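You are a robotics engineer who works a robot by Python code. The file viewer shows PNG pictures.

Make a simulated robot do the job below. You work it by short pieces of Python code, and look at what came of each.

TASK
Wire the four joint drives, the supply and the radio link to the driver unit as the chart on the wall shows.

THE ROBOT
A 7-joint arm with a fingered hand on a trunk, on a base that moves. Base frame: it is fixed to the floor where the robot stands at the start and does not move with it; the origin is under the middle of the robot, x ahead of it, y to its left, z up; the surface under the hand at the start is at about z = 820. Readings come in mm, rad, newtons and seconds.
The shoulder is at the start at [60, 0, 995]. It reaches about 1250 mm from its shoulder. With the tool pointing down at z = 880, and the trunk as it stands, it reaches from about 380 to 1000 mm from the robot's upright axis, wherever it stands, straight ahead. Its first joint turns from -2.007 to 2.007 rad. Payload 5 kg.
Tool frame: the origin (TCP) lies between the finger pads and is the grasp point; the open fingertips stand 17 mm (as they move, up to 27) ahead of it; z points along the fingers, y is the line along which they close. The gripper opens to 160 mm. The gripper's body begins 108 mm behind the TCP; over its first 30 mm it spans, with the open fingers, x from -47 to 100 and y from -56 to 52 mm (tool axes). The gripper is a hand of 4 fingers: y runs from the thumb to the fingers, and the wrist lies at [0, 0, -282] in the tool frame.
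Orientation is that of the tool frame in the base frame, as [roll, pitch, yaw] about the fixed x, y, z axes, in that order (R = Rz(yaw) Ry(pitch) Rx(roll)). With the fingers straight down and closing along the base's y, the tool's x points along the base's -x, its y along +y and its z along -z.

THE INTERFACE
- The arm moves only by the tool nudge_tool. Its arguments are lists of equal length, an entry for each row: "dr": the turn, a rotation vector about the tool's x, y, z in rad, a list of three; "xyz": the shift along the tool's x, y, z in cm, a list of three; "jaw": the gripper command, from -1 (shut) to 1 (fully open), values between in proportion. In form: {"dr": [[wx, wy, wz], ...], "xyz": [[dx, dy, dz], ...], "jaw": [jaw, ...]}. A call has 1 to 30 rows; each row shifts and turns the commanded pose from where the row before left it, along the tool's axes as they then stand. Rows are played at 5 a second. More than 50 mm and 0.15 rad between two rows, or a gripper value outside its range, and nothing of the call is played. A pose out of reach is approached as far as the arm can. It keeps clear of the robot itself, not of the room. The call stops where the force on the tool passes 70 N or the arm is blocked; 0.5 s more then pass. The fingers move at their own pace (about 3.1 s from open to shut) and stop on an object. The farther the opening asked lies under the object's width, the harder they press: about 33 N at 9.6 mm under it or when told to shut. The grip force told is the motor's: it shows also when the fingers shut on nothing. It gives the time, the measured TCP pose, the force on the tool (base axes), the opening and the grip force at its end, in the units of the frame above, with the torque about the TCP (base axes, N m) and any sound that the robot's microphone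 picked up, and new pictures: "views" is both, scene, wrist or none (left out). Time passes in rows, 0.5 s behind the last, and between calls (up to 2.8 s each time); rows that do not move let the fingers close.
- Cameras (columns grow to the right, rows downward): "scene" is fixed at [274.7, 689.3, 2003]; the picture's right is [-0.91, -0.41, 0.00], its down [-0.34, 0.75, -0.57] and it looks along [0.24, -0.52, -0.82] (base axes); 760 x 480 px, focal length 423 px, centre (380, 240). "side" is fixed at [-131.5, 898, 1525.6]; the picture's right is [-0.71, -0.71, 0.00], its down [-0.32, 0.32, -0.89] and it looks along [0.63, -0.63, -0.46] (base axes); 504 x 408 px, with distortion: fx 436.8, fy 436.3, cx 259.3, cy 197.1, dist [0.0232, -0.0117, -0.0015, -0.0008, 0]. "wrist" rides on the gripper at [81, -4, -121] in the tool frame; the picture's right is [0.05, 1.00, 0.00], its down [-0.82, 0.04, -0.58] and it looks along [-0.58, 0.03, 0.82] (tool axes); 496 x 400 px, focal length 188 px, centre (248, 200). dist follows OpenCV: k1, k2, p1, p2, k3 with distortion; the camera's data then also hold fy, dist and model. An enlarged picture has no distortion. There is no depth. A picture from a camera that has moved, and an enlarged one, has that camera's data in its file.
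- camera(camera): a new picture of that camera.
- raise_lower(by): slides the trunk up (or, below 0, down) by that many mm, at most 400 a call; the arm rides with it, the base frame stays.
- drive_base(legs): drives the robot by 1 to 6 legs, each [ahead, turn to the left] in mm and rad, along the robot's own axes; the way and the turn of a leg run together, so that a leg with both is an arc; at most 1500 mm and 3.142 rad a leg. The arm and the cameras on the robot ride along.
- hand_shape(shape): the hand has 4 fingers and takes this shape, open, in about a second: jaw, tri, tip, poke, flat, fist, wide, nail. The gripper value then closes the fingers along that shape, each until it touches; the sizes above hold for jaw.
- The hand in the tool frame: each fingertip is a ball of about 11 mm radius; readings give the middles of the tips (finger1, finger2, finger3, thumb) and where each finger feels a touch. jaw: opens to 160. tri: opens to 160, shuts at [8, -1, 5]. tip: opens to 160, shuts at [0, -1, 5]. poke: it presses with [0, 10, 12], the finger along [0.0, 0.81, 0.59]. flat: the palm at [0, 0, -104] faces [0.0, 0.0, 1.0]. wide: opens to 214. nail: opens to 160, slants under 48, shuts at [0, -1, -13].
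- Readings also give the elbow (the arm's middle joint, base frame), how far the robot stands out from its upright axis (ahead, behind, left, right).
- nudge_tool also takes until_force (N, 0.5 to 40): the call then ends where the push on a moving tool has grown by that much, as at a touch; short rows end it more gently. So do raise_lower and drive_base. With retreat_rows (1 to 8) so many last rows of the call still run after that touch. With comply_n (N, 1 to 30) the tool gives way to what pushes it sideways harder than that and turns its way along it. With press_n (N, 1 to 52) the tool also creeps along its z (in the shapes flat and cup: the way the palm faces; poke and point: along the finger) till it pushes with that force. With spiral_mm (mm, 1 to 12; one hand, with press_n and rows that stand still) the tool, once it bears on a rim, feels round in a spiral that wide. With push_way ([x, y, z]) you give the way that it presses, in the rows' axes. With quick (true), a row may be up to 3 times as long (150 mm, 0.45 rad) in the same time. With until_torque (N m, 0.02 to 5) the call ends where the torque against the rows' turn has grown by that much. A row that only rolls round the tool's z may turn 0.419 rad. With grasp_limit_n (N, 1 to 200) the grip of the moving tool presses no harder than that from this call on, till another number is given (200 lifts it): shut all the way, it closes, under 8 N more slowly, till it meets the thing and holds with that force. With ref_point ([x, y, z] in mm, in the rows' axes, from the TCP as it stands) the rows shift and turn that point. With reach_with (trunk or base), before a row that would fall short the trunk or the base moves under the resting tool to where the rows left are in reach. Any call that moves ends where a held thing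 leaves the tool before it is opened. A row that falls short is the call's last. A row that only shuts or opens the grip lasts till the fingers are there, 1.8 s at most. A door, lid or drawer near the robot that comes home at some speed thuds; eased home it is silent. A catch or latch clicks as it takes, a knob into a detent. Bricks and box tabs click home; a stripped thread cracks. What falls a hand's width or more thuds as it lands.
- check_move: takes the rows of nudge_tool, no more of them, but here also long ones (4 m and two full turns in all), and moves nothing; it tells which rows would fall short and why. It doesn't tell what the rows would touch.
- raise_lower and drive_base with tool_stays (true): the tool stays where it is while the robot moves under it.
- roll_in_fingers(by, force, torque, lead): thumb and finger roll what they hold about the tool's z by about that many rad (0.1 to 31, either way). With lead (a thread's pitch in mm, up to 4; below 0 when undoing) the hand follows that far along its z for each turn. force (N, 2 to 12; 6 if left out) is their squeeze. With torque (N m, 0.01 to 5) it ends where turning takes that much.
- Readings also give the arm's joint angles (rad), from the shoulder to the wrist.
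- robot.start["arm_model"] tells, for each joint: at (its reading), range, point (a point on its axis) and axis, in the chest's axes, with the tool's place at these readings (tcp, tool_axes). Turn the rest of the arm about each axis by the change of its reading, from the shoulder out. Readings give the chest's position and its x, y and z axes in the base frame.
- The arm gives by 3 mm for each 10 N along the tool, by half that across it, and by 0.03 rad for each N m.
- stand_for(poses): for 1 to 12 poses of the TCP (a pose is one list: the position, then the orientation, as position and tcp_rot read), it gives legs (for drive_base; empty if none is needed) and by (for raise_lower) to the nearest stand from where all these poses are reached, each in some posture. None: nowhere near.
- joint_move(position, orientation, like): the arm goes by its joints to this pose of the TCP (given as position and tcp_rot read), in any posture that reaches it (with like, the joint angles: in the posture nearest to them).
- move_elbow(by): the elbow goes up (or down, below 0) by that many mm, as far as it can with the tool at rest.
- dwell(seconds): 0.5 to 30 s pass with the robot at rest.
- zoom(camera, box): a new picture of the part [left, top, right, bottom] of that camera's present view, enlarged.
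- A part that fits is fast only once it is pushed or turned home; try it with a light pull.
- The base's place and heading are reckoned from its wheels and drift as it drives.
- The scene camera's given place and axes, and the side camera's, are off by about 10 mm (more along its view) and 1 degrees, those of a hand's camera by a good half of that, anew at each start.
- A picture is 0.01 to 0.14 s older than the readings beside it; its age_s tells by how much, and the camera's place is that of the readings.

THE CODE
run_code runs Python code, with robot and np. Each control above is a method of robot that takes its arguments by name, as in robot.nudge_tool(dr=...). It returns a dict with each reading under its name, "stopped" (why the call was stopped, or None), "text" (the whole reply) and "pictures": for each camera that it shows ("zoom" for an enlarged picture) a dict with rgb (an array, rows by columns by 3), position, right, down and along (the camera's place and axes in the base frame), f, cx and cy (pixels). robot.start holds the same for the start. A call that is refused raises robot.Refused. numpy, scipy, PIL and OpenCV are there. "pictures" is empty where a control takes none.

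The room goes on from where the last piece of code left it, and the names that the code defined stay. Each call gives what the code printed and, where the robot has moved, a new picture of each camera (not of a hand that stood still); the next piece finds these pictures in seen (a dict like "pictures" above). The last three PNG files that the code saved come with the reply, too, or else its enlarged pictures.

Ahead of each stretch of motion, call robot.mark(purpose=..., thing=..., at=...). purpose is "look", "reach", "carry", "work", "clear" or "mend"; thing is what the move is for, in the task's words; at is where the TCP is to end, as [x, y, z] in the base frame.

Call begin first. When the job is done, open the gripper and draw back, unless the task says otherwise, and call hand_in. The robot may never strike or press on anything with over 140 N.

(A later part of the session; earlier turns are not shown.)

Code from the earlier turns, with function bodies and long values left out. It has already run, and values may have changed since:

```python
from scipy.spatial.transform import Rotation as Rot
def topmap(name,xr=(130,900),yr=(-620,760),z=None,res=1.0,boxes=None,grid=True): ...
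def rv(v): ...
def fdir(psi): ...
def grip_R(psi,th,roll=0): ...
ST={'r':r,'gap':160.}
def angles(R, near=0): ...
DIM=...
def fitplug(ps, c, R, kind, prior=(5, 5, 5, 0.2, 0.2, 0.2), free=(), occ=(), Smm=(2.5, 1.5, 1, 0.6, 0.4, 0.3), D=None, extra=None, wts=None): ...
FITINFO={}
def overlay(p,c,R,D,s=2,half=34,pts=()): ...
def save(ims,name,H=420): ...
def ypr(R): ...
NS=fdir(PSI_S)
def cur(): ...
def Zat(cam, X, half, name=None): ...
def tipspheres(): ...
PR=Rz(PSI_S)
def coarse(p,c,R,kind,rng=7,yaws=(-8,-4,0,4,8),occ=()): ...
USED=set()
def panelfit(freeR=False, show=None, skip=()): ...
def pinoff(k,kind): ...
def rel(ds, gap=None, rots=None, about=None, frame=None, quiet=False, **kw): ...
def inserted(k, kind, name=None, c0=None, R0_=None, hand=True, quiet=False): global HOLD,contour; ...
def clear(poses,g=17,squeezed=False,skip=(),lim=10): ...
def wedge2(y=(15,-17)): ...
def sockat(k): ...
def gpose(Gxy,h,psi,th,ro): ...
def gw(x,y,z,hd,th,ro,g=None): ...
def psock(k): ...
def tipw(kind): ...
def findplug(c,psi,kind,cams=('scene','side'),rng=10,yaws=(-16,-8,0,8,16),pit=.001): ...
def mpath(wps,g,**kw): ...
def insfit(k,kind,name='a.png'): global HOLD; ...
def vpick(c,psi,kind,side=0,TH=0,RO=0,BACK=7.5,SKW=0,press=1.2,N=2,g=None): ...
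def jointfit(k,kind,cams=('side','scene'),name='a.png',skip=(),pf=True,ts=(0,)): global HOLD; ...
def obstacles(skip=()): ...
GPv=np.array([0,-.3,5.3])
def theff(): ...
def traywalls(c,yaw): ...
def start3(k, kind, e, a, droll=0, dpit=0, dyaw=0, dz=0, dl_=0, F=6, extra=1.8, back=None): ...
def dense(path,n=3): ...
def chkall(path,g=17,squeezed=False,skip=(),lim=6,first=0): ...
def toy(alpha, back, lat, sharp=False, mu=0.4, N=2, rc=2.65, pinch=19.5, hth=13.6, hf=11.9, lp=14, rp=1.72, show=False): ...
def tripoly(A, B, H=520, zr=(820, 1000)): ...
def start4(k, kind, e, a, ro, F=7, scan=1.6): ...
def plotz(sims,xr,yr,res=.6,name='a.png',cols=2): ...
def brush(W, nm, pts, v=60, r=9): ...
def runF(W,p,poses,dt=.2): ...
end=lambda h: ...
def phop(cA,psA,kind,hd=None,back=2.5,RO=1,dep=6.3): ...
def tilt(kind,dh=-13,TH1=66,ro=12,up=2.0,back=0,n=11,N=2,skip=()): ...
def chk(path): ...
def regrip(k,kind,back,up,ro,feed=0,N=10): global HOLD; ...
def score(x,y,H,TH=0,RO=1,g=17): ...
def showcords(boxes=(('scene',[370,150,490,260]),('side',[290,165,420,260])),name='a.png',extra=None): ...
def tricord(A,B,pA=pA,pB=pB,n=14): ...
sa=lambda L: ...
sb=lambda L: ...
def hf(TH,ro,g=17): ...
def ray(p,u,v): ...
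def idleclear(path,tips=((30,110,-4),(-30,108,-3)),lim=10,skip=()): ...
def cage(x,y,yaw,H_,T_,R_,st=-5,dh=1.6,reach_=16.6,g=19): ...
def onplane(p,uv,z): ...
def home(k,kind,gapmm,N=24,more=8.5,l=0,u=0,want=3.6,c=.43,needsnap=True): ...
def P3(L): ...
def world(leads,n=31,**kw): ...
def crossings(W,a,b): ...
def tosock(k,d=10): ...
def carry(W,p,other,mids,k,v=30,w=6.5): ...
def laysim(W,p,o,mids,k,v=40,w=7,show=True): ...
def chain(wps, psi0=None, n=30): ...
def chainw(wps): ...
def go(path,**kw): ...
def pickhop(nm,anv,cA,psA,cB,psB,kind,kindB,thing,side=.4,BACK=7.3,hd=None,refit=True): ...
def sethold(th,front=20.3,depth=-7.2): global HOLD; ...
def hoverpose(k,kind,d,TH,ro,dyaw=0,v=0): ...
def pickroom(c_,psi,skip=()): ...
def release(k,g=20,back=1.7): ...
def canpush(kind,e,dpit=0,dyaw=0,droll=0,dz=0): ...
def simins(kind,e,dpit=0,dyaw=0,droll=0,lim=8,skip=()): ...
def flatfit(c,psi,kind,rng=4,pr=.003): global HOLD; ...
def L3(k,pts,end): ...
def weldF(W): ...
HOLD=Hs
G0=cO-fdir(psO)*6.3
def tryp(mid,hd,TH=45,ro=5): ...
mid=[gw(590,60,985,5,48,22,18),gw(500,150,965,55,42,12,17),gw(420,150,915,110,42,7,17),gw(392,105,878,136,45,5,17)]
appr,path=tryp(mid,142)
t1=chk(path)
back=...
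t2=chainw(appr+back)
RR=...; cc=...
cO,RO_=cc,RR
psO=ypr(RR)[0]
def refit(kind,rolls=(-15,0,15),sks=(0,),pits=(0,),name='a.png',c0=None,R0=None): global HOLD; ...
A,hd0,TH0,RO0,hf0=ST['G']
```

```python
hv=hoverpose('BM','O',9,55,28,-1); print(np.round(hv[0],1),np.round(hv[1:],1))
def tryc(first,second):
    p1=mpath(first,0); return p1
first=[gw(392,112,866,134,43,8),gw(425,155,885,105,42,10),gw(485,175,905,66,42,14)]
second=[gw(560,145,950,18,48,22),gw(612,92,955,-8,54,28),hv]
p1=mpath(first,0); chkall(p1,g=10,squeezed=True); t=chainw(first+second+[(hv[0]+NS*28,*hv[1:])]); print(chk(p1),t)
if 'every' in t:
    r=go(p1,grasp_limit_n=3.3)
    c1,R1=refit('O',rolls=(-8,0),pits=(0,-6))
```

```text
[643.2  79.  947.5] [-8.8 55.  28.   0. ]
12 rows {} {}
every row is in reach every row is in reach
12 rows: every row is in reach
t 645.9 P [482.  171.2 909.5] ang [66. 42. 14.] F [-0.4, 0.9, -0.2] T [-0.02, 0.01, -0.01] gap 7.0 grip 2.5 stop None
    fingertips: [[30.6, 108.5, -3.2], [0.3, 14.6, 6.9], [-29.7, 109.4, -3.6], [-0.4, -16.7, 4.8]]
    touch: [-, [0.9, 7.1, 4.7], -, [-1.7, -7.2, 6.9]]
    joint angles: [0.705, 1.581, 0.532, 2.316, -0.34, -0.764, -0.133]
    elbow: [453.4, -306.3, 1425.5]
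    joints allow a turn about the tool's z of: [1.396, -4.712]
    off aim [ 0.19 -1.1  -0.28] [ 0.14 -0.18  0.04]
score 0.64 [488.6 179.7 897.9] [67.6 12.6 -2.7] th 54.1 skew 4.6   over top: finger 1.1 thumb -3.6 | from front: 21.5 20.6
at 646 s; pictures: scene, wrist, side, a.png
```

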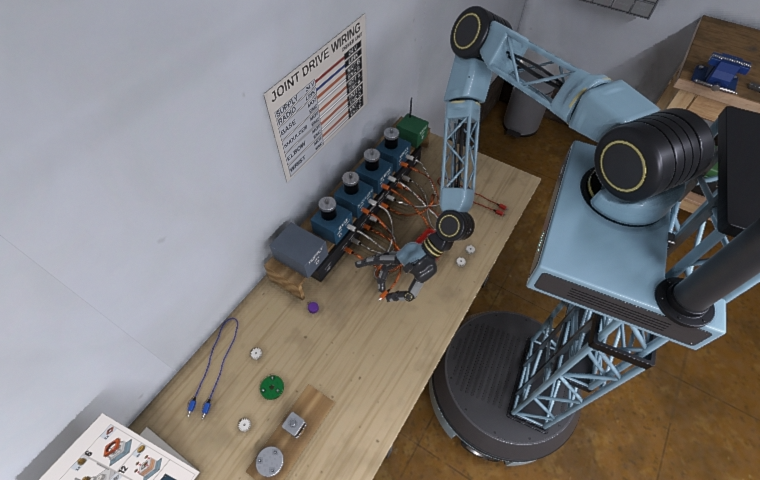

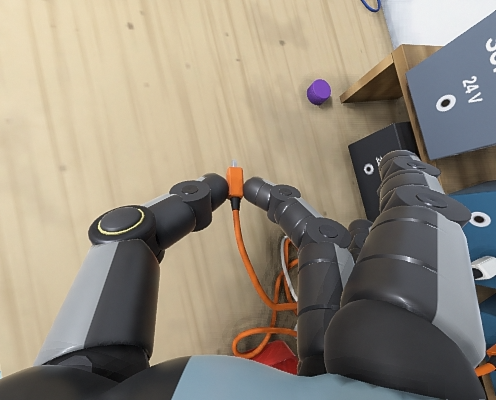

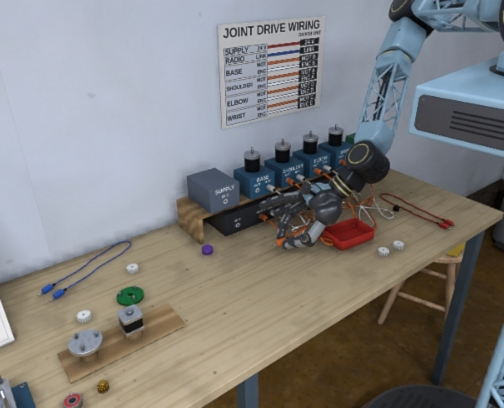

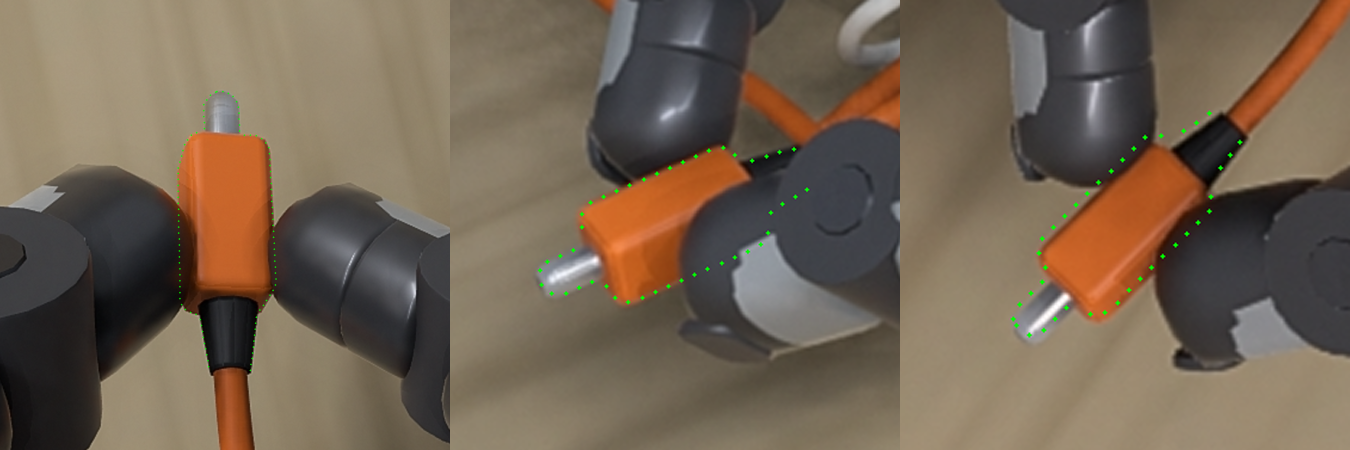

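```python
HOLD=(HOLD[0]-HOLD[1][:,2]*.7,HOLD[1])
hv=hoverpose('BM','O',8,53,28,-1,v=1.5); print(np.round(hv[0],1),np.round(hv[1:],1))
second=[gw(560,145,945,20,47,21),gw(615,92,952,-7,52,27.5),hv]
p2=mpath(second,0); chkall(p2,g=10,squeezed=True); t=chk(p2+[(hv[0]+NS*28,grip_R(*hv[1:4]),0)]); print(t)
if 'every' in t:
    r=go(p2,grasp_limit_n=3.2)
    panelfit(skip=('BM',)); c1,R1=refit('O',rolls=(-6,0),pits=(0,-6)); e,a=pinoff('BM','O')
```

```text
[643.9  79.4 949.7] [-8.8 53.  28.   0. ]
12 rows {} {}
every row is in reach
12 rows: every row is in reach
t 648.7 P [642.6  78.5 949. ] ang [-8.7 52.8 27.9] F [0.0, 0.1, -0.4] T [0.0, 0.0, -0.02] gap 8.7 grip 3.2 stop None
    fingertips: [[30.6, 108.5, -3.2], [0.0, 15.7, 5.8], [-30.1, 110.0, -3.5], [-0.4, -16.7, 4.8]]
    touch: [-, [1.0, 7.1, 4.9], -, [-0.9, -7.8, 6.1]]
    joint angles: [0.56, 1.85, 0.887, 2.091, 0.19, -1.861, 0.143]
    elbow: [478.3, -226.5, 1302.3]
    joints allow a turn about the tool's z of: [0.0, -5.411]
    off aim [-1.14 -1.26 -1.27] [-0.03  0.02  0.05]
panel shift [-0.55 -0.72 -0.38] turn [-0.06  0.07  0.02] R 7.13 SUP:48/0.02 d24:48/0.03
score 0.66 [653.8  73.6 941.7] [ -6.7   1.4 -18.5] th 53.3 skew 2.5   over top: finger -0.5 thumb -4.6 | from front: 20.4 20.7
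BM pin tip: in -8.85 left -0.00 up 3.11 | yaw 1.1 pitch(up) -1.3
at 649 s; pictures: scene, wrist, side, a.png
```

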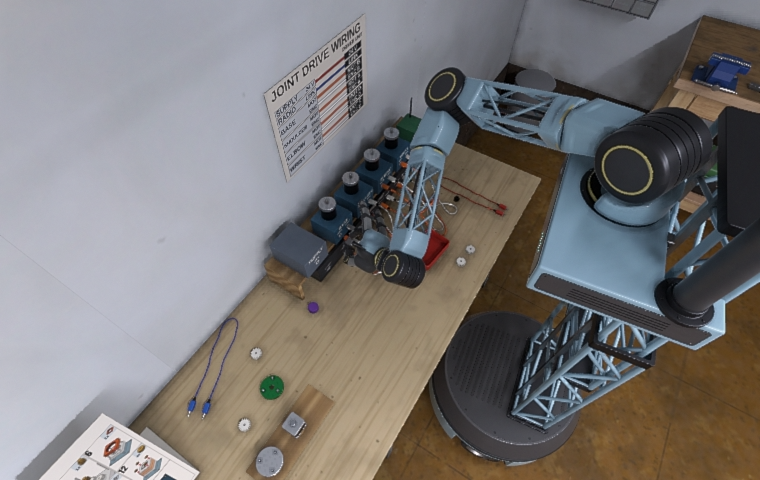

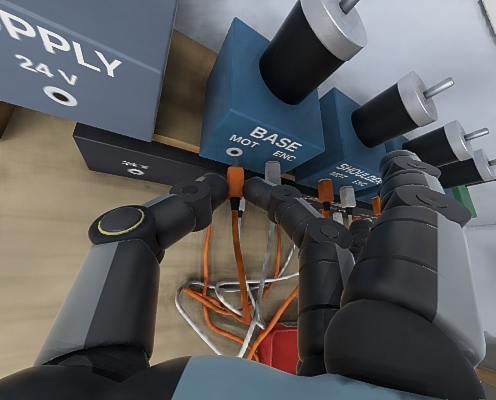

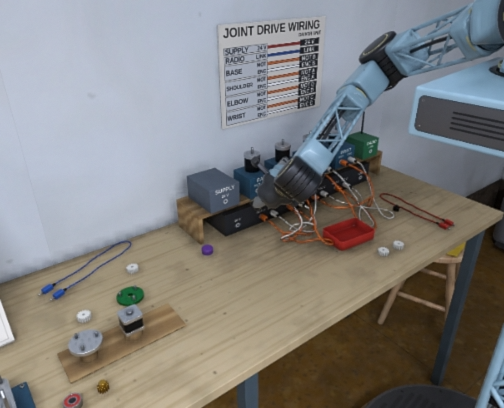

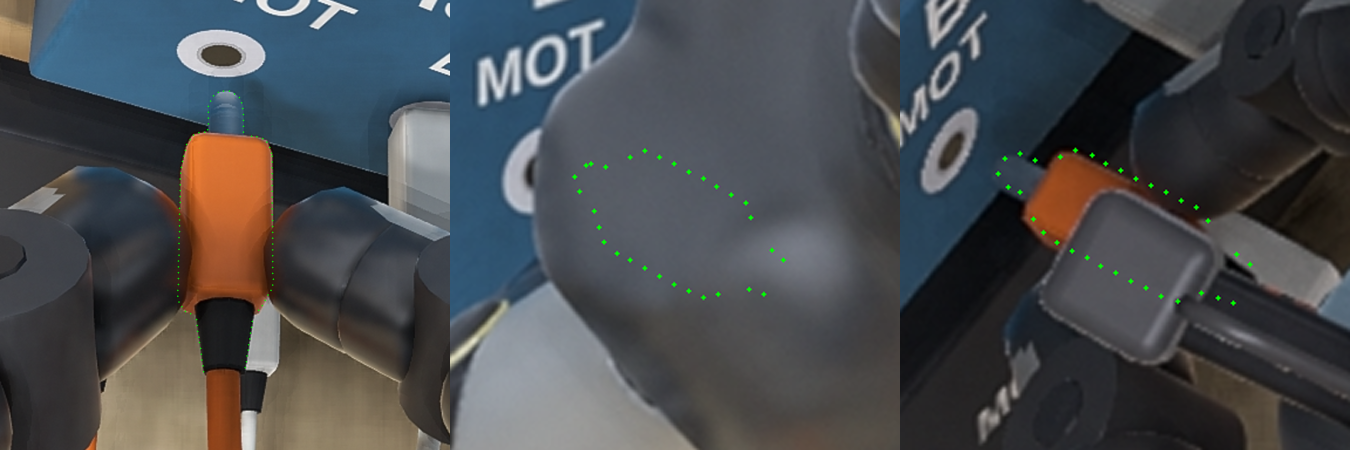

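```python
Hs=HOLD; e,a=jointfit('BM','O',pf=False)
P_,R_=cur(); tip=tipw('O')
for dy in (0,-1.5):
    Q=rv(PR@np.radians([0,-.5,dy])); ps_=[(tip+Q@(P_-tip)+PR@[d,-e[1],-e[2]],Q@R_) for d in (3,-e[0]+6)]
    print(clear(ps_,g=11,lim=8),idleclear(ps_),canpush('O',e,.5,dy))
simins('O',e,.5,-1.5)
```

```text
pts [120, 0, 0] th_eff 53.5 skew 2.4   over top: finger -0.7 thumb -4.6 | from front: 20.4 20.7
BM pin tip: in -8.88 left -0.02 up 3.12 | yaw 1.0 pitch(up) -1.5
{} {} True
{} {} True
[-10.5  53.6  28. ] squeezed {'module/tnail': 4.7} open {'BE/ftip': 7.3, 'module/tnail': 4.5, 'module/ttip': 8.0} True
at 649 s; pictures: scene, wrist, side, a.png
```

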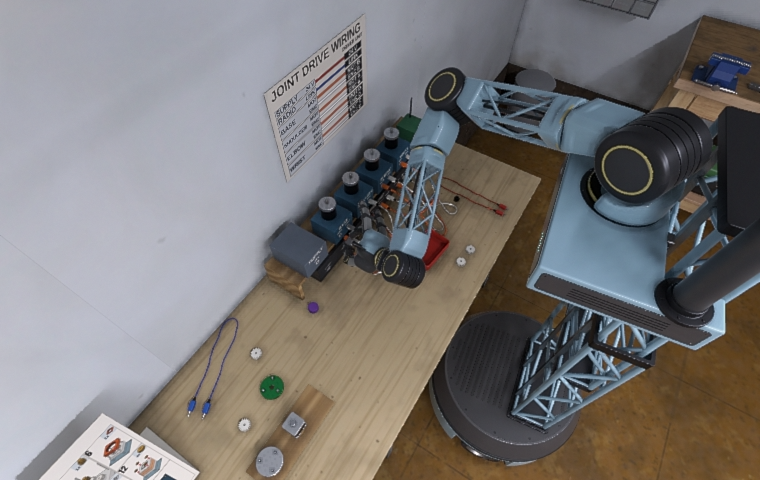

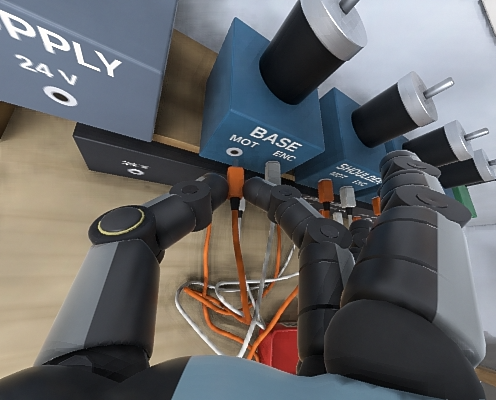

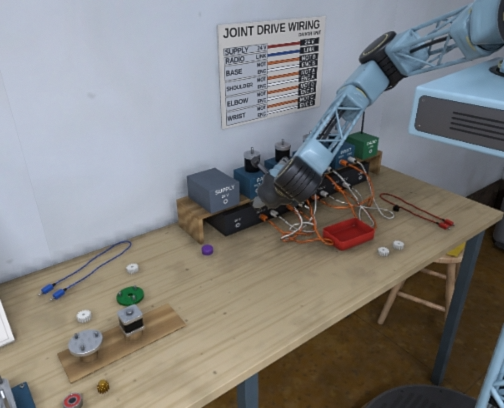

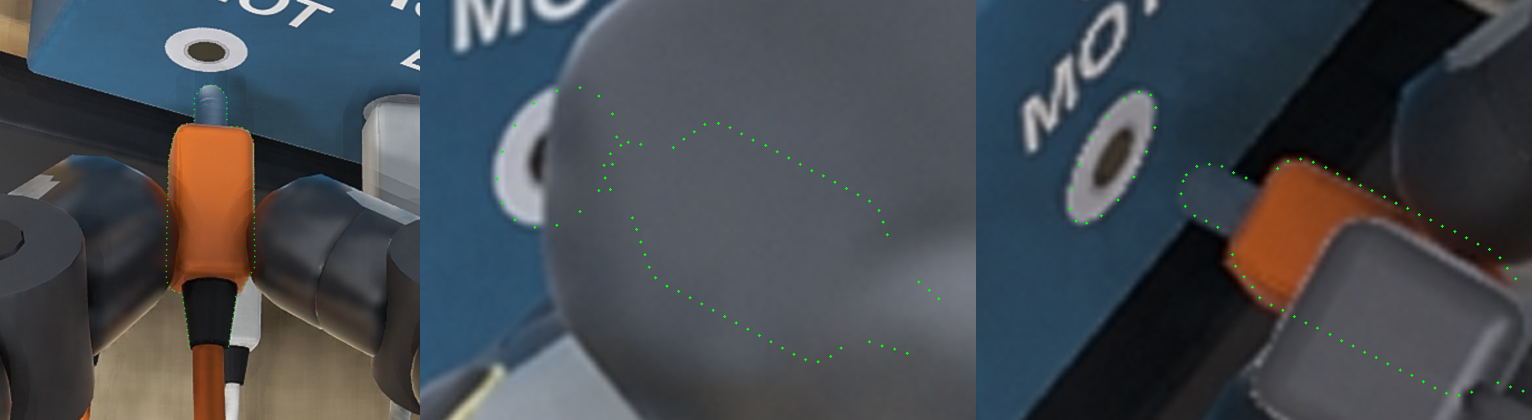

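```python
robot.mark(purpose='work',thing='orange plug into BASE MOT: start the pin',at=sockat('BM'))
r=start3('BM','O',e,a,dpit=.5,dyaw=-1,dz=.5,F=3.5,extra=1.2)
g_=insfit('BM','O'); print(g_)
```

```text
t 650.7 P [655.   76.8 945.8] ang [-10.1  53.6  28.1] F [0.3, 0.3, 0.0] T [-0.01, -0.01, 0.04] gap 9.0 grip 3.2 stop stopped in row 7: the force on the tool changed by as much as was asked; the commanded pose now lies on the row's line, as far along as the tool got
    fingertips: [[29.7, 109.8, -3.8], [0.0, 15.7, 5.8], [-30.1, 110.0, -3.5], [-0.4, -16.7, 4.8]]
    touch: [-, [0.8, 7.2, 5.5], -, [-0.4, -6.8, 6.2]]
    joint angles: [0.552, 1.854, 0.894, 2.058, 0.194, -1.854, 0.147]
    elbow: [478.0, -220.9, 1301.9]
    joints allow a turn about the tool's z of: [0.0, -5.411]
    stopped in row 7: the force on the tool changed by as much as was asked; the commanded pose now lies on the row's line, as far along as the tool got
    F panel [0.3 0.3 0. ]
panel shift [-0.15  0.94 -0.15] turn [ 0.04  0.18 -0.02] R 7.13 SUP:48/0.03 d24:48/0.03
BM body to face 7.95 mm | yaw 1.5 pitch(up) -1.2 tool c [-0.49 -0.65 12.62]
   over top: finger 0.3 thumb -3.8 | from front: 19.0 18.5
7.953423964921098
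at 651 s; pictures: scene, wrist, side, a.png
```

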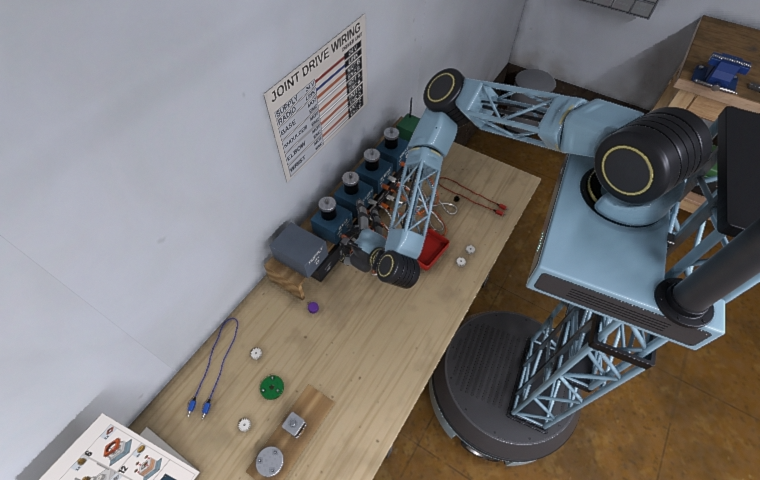

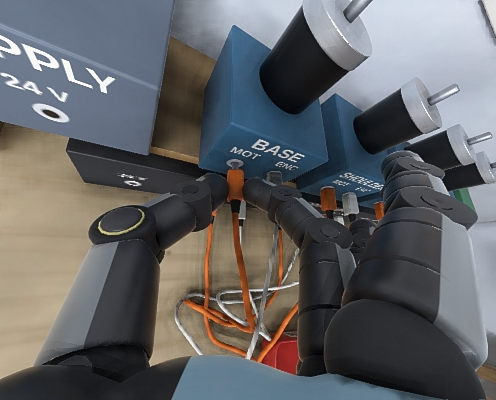

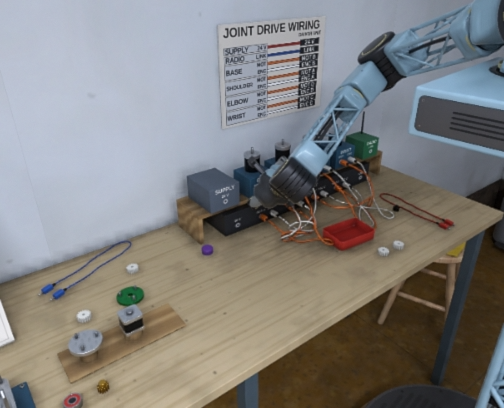

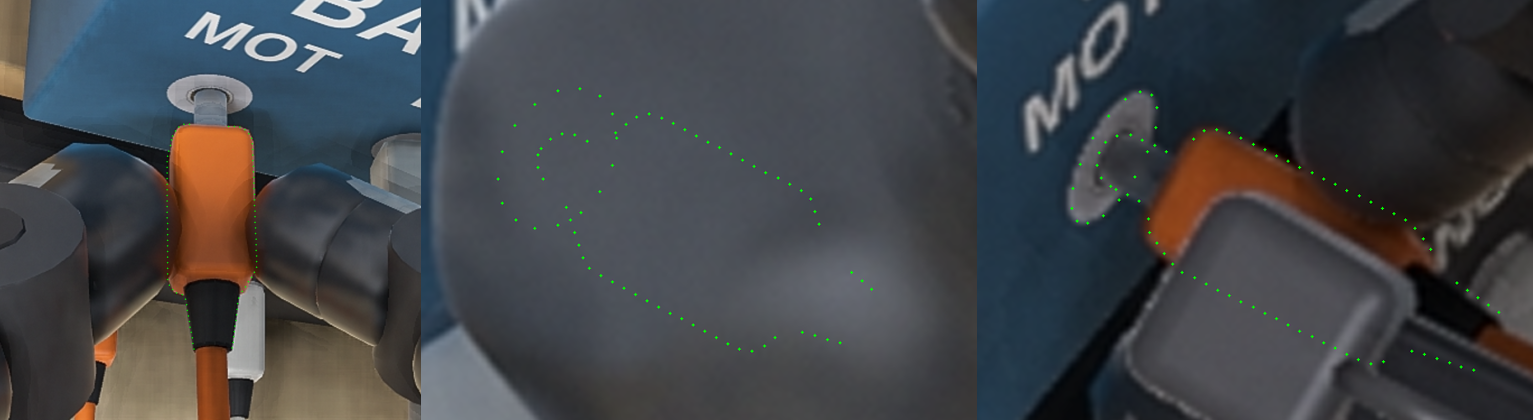

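```python
r=rel([[1,0,0],[2.5,0,0],[4.2,0,0],[5.8,0,0],[7,0,0]],until_force=9,grasp_limit_n=11)
g_=insfit('BM','O'); print(g_)
```

```text
t 652.2 P [659.2  78.  946.4] ang [-9.9 53.4 28.1] F [-7.3, 0.2, 1.5] T [-0.02, 0.0, -0.03] gap 8.9 grip 11.0 stop None
    fingertips: [[30.6, 94.4, 3.9], [-0.2, 13.4, 5.5], [-29.7, 94.7, 4.2], [0.3, -15.5, 4.1]]
    touch: [-, [1.2, 7.4, 5.1], -, [-1.1, -7.1, 4.6]]
    joint angles: [0.548, 1.85, 0.901, 2.049, 0.202, -1.845, 0.143]
    elbow: [480.5, -215.8, 1301.7]
    joints allow a turn about the tool's z of: [0.0, -5.411]
    F panel [-7.3 -0.8  1.5]
panel shift [-0.64 -1.21 -0.11] turn [-0.06  0.15  0.  ] R 7.13 SUP:48/0.02 d24:48/0.02
BM body to face 4.97 mm | yaw -0.2 pitch(up) -0.8 tool c [-2.27  0.03 12.12]
   over top: finger 0.7 thumb -2.1 | from front: 17.1 17.5
4.9742507837295244
at 652 s; pictures: scene, wrist, side, a.png
```

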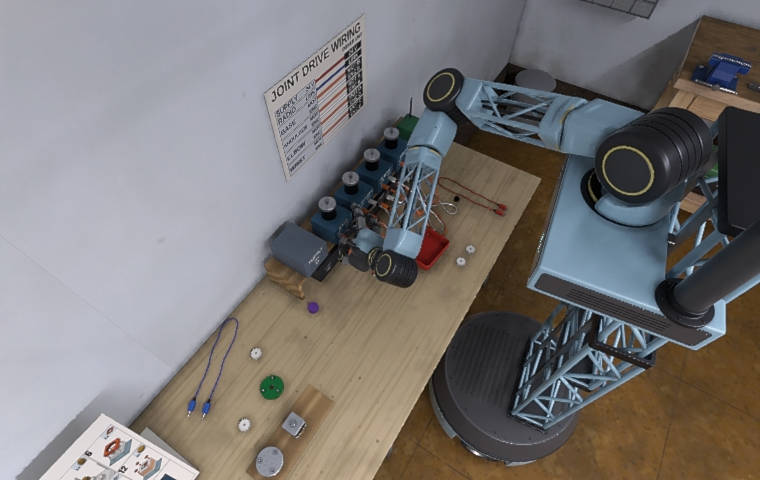

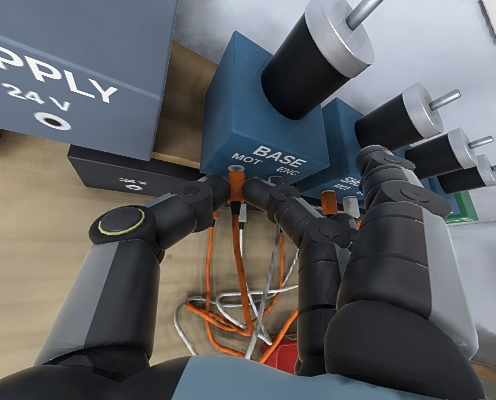

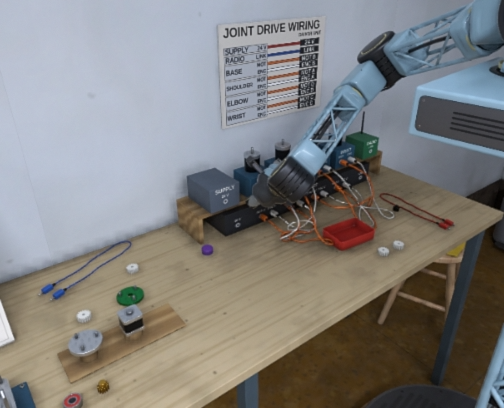

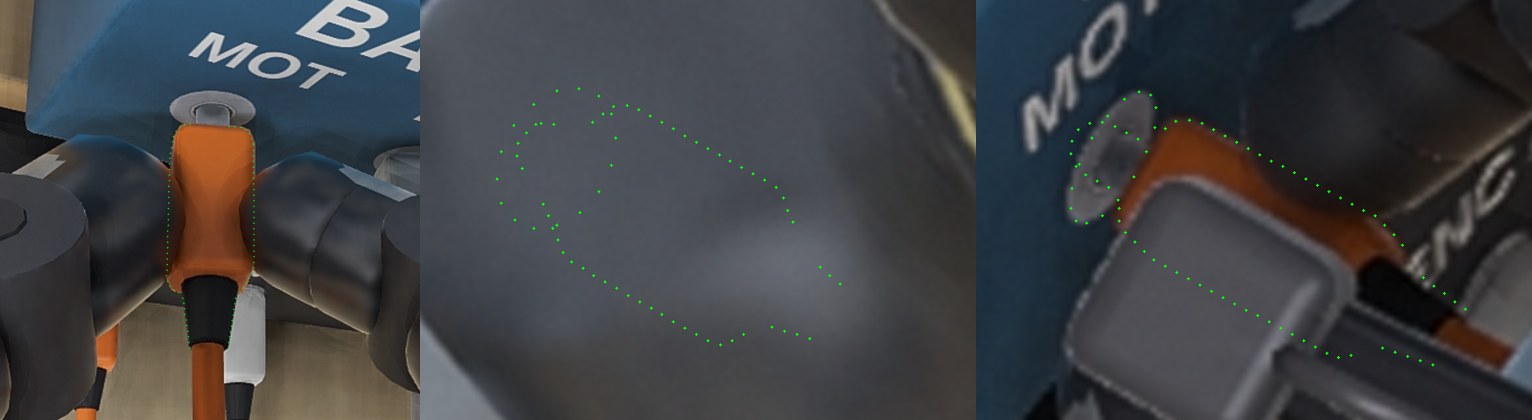

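```python
g_=regrip('BM','O',3.6,-5.4,28); print(g_, ST['r']['force'])
```

```text
panel shift [-1.21  0.1  -0.03] turn [-0.1   0.04  0.02] R 7.13 SUP:48/0.03 d24:48/0.03
BM body to face 6.16 mm | yaw 2.1 pitch(up) -0.1 tool c [ 2.74  0.2  10.69]
   over top: finger -3.1 thumb -7.8 | from front: 19.3 18.7
6.1554090591746276 [2.0, -0.2, 0.1]
at 654 s; pictures: scene, wrist, side, a.png
```

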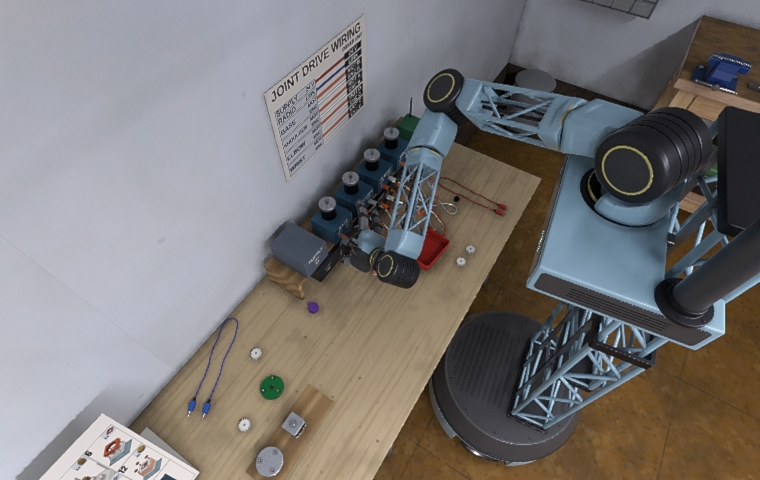

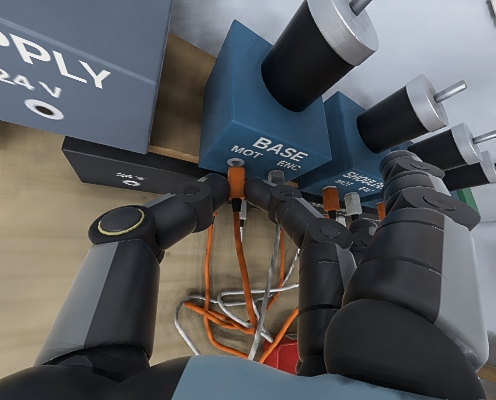

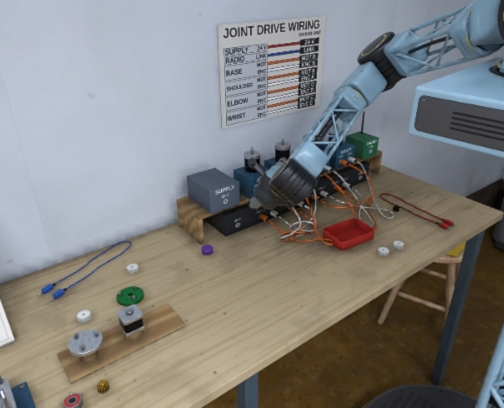

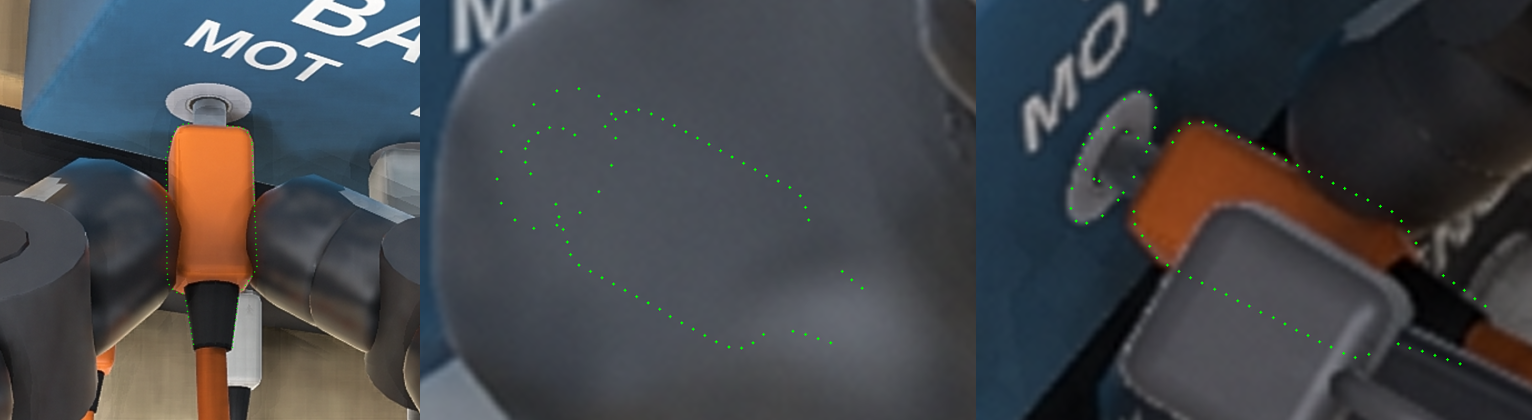

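```python
ST['unroll']=0; ST['gopen']=20
ok=home('BM','O',g_,N=24,more=8.6,l=0,u=0,c=.50); print(ok)
```

```text
t 656.1 P [663.5  75.1 942.4] ang [-10.2  53.3  28.2] F [-15.7, 0.4, 0.6] T [-0.01, 0.0, -0.09] gap 9.7 grip 24.1 stop None
    fingertips: [[30.1, 94.9, 4.4], [0.5, 14.8, 5.3], [-30.3, 95.1, 4.0], [0.4, -15.4, 3.5]]
    touch: [-, [1.2, 7.6, 5.9], -, [0.1, -5.8, 3.6]]
    joint angles: [0.548, 1.848, 0.895, 2.035, 0.204, -1.829, 0.145]
    elbow: [481.4, -217.6, 1304.3]
    joints allow a turn about the tool's z of: [0.0, -5.236]
    heard: snap
    F panel [-15.6  -1.7   0.6]
panel shift [ 0.95 -1.25  0.35] turn [-0.05  0.12 -0.03] R 7.13 SUP:48/0.02 d24:48/0.03
BM body to face 0.32 mm | yaw 0.7 pitch(up) 0.2 tool c [1.74 0.67 9.77]
   over top: finger -3.4 thumb -7.1 | from front: 17.6 17.8
t 657.4 back 9.6 pull [4.7 0.7 1. ] []
panel shift [ 0.07 -0.12 -0.36] turn [-0.03  0.16 -0.03] R 7.13 SUP:48/0.02 d24:48/0.03
BM body to face 0.64 mm | yaw 1.3 pitch(up) 0.6 tool c [ 2.69  0.34 10.27]
NOT confirmed 4.723173835854012 0.6442723612541251
False
at 657 s; pictures: scene, wrist, side, a.png, b.png
```

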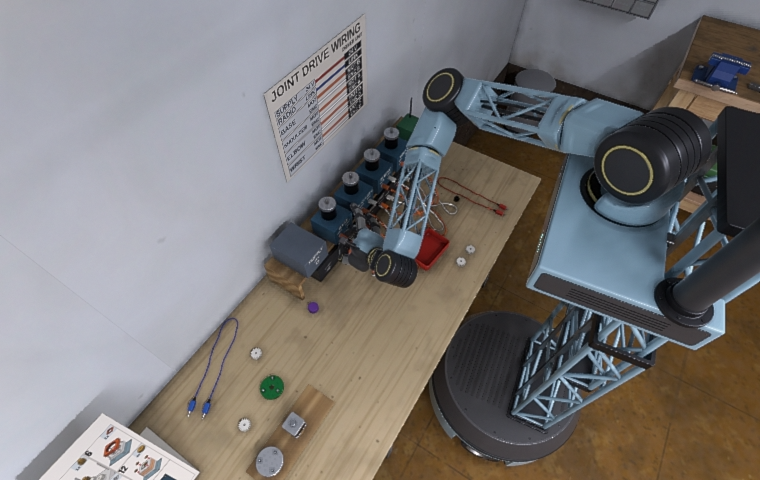

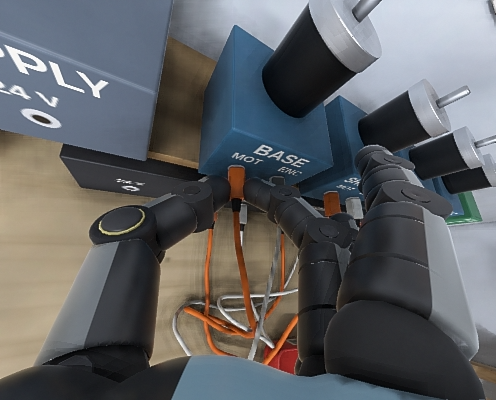

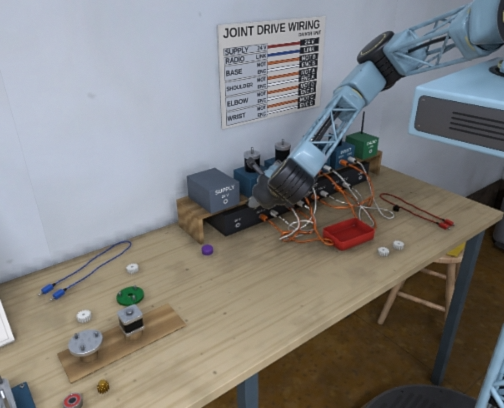

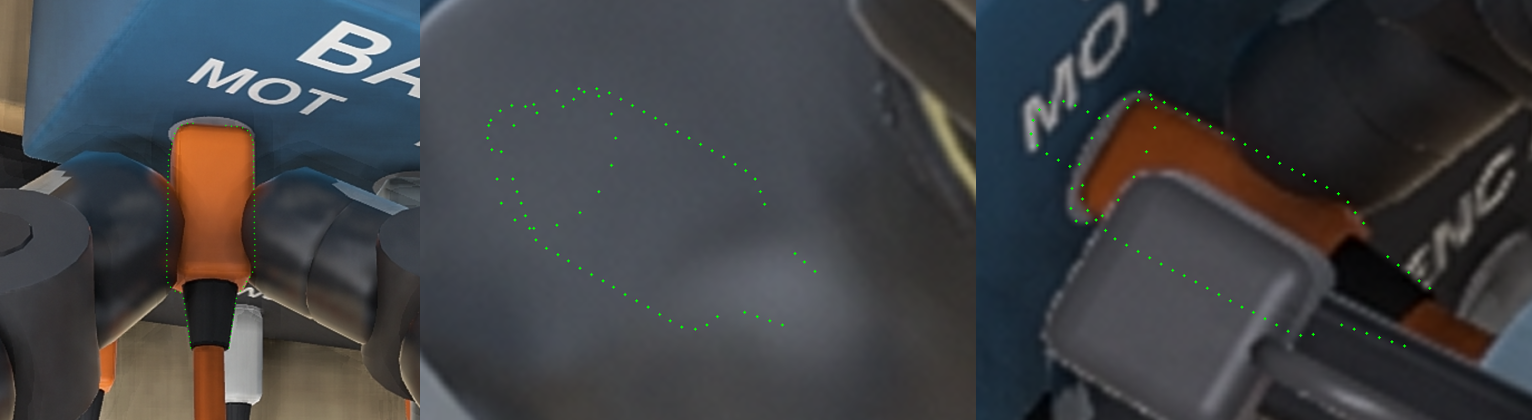

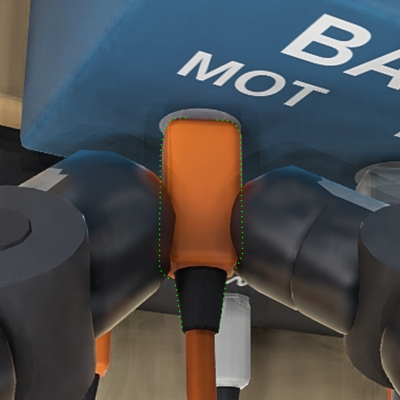

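```python
r=release('BM',g=20,back=3.4); USED.add('BM'); ST['cmd']=cur(); print('released',r['finger_gap'],r['force'])
ST['wpic']=robot.camera(camera='wrist')['pictures']['wrist']
panelfit(skip=('BM',)); P_,R_=cur(); g_,im=inserted('BM','O',c0=psock('BM')-NS*13.3,R0_=R_@HOLD[1],hand=False); save([im],'b.png',400)
im=topmap('a.png',(600,960),(330,780),res=.45)
print(DIM); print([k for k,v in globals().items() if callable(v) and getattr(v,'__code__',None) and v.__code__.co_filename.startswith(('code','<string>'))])
```

```text
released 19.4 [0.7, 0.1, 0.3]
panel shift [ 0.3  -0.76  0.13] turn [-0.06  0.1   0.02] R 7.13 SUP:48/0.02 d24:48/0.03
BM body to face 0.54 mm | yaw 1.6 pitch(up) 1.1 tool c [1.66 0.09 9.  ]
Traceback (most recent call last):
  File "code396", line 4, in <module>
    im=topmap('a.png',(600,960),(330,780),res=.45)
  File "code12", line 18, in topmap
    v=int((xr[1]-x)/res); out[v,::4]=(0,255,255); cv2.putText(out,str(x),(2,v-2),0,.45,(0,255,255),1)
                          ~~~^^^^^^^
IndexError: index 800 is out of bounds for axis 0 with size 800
at 659 s; pictures: scene, wrist, side, b.png
```

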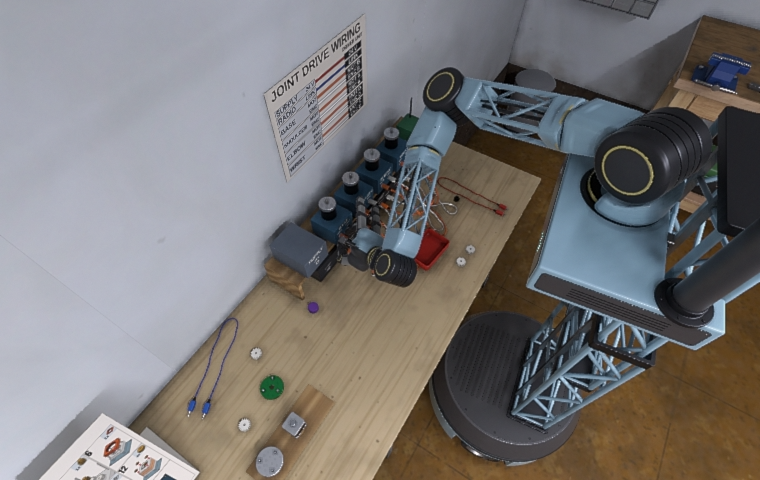

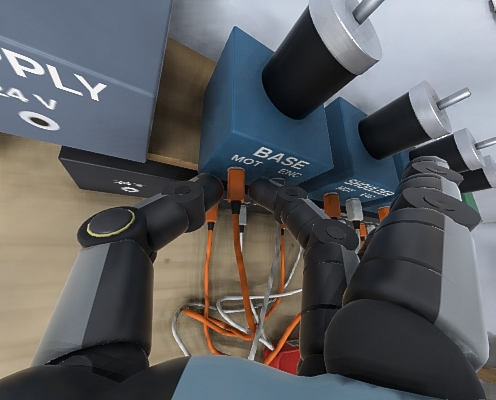

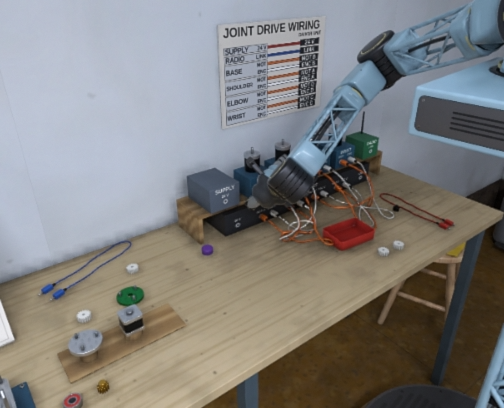

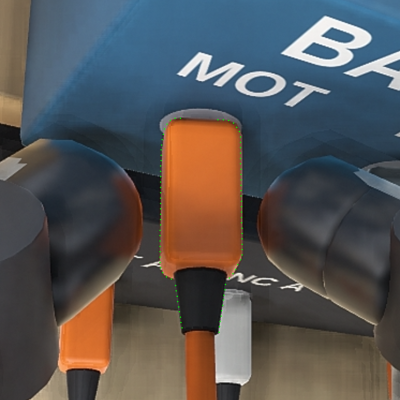

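```python
im=topmap('a.png',(605,1040),(330,820),res=.5)
print(DIM); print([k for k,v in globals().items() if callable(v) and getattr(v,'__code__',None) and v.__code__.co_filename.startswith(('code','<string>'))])
for b in obstacles():
    if b[0] in ('wall','table') or 'wall' in b[0] or 'book' in b[0]: print(b)
print([b[0] for b in obstacles()])
```

```text
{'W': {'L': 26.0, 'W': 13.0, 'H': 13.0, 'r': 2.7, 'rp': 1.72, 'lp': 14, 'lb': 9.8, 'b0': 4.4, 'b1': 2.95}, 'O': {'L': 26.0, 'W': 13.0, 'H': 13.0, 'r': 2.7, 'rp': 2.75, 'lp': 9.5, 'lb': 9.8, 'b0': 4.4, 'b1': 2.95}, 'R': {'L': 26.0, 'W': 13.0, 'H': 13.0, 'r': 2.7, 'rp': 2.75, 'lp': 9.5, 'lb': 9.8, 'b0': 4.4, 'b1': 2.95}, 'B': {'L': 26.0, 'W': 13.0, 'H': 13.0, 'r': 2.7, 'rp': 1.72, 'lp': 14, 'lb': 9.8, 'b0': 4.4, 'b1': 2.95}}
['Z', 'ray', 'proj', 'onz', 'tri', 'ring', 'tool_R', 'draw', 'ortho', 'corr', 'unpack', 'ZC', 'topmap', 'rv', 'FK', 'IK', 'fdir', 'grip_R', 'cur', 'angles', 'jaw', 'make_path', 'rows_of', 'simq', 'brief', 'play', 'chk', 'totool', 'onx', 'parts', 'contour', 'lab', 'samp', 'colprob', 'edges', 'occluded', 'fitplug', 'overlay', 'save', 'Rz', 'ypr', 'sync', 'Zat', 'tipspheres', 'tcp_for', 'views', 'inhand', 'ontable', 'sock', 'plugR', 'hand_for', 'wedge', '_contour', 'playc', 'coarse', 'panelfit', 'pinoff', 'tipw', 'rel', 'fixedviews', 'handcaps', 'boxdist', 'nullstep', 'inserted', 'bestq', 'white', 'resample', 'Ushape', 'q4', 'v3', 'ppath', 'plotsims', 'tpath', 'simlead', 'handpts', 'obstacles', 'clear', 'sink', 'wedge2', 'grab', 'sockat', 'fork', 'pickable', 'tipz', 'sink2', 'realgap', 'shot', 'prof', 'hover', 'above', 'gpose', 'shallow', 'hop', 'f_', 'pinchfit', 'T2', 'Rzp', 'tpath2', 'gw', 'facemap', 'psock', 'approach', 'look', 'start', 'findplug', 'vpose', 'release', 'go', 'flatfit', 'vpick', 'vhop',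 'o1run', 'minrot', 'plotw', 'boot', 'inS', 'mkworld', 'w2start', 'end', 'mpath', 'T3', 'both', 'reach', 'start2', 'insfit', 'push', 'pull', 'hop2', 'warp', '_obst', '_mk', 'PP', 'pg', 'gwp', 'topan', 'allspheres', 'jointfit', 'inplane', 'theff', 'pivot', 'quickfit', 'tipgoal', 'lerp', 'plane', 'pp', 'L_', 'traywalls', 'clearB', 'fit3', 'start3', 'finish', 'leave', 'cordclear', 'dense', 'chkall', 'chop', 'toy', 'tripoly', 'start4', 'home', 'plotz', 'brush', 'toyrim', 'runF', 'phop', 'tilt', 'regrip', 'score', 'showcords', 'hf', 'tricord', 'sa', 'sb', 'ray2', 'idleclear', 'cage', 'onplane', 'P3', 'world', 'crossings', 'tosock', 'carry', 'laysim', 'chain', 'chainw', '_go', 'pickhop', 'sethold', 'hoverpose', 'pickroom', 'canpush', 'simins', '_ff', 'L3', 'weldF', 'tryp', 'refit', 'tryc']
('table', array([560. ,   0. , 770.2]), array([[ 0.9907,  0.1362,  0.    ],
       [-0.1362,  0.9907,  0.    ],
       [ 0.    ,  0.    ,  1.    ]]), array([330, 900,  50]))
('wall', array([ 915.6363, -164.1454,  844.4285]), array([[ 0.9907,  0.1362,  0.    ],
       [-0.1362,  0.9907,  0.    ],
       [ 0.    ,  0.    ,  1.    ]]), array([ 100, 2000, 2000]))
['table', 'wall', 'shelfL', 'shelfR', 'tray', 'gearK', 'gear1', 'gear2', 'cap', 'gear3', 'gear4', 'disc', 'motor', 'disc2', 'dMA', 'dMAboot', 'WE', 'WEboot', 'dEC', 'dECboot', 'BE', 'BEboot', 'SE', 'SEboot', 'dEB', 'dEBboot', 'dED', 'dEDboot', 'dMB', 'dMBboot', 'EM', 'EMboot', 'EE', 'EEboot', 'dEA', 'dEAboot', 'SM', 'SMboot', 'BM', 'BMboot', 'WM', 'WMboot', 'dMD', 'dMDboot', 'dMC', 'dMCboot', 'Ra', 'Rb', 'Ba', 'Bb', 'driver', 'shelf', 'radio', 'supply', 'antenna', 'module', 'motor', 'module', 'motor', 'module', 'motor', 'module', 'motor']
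at 659 s; pictures: a.png
```

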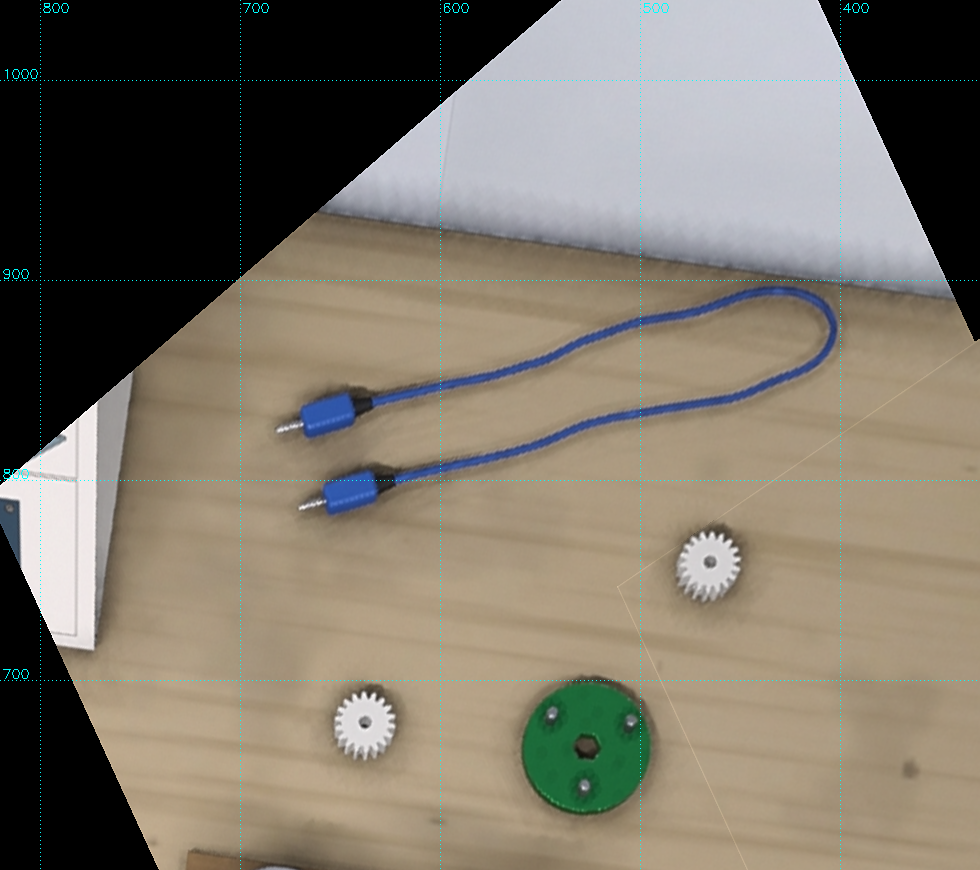

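```python
cBa,pBa,i1=findplug((830,656),106,'B'); cBb,pBb,i2=findplug((791,645),106,'B')
def p6(w): return [*np.round(w[0],1).tolist(),*Rot.from_matrix(grip_R(*w[1:4])).as_euler('xyz').round(4).tolist()]
print(p6((cur()[0],*angles(cur()[1]))),ST['r']['tcp_rot'])
Gb=cBb-fdir(pBb)*7; Ga=cBa-fdir(pBa)*2
poses=[p6(gw(*Gb[:2],833,110,0,1)),p6(gw(*Ga[:2],840,142,0,1))]
r=robot.stand_for(poses=poses); print(r['text'])
r=robot.stand_for(poses=poses[:1]); print(r['text'])
z1=robot.zoom(camera='scene',box=[400,230,700,480])['pictures']['zoom']; z2=robot.zoom(camera='side',box=[230,180,504,408])['pictures']['zoom']
save([z1['rgb'],z2['rgb']],'a.png',700); print(z1['rgb'].shape,z2['rgb'].shape)
```

```text
found [830.1 656.7 826.2] [105.9  -0.   -0. ]
found [791.6 645.5 826.2] [105.9  -0.   -0. ]
[664.5, 74.4, 941.8, 2.4054, -0.7897, 0.3963] [2.41, -0.789, 0.391]
legs: [[0.0, 0.321], [237.2, 0.0], [0.0, -0.321]]
by: -200.0
legs: [[0.0, 0.321], [237.2, 0.0], [0.0, -0.321]]
by: -200.0
(480, 760, 3) (408, 504, 3)
at 659 s; pictures: scene, wrist, side, a.png
```

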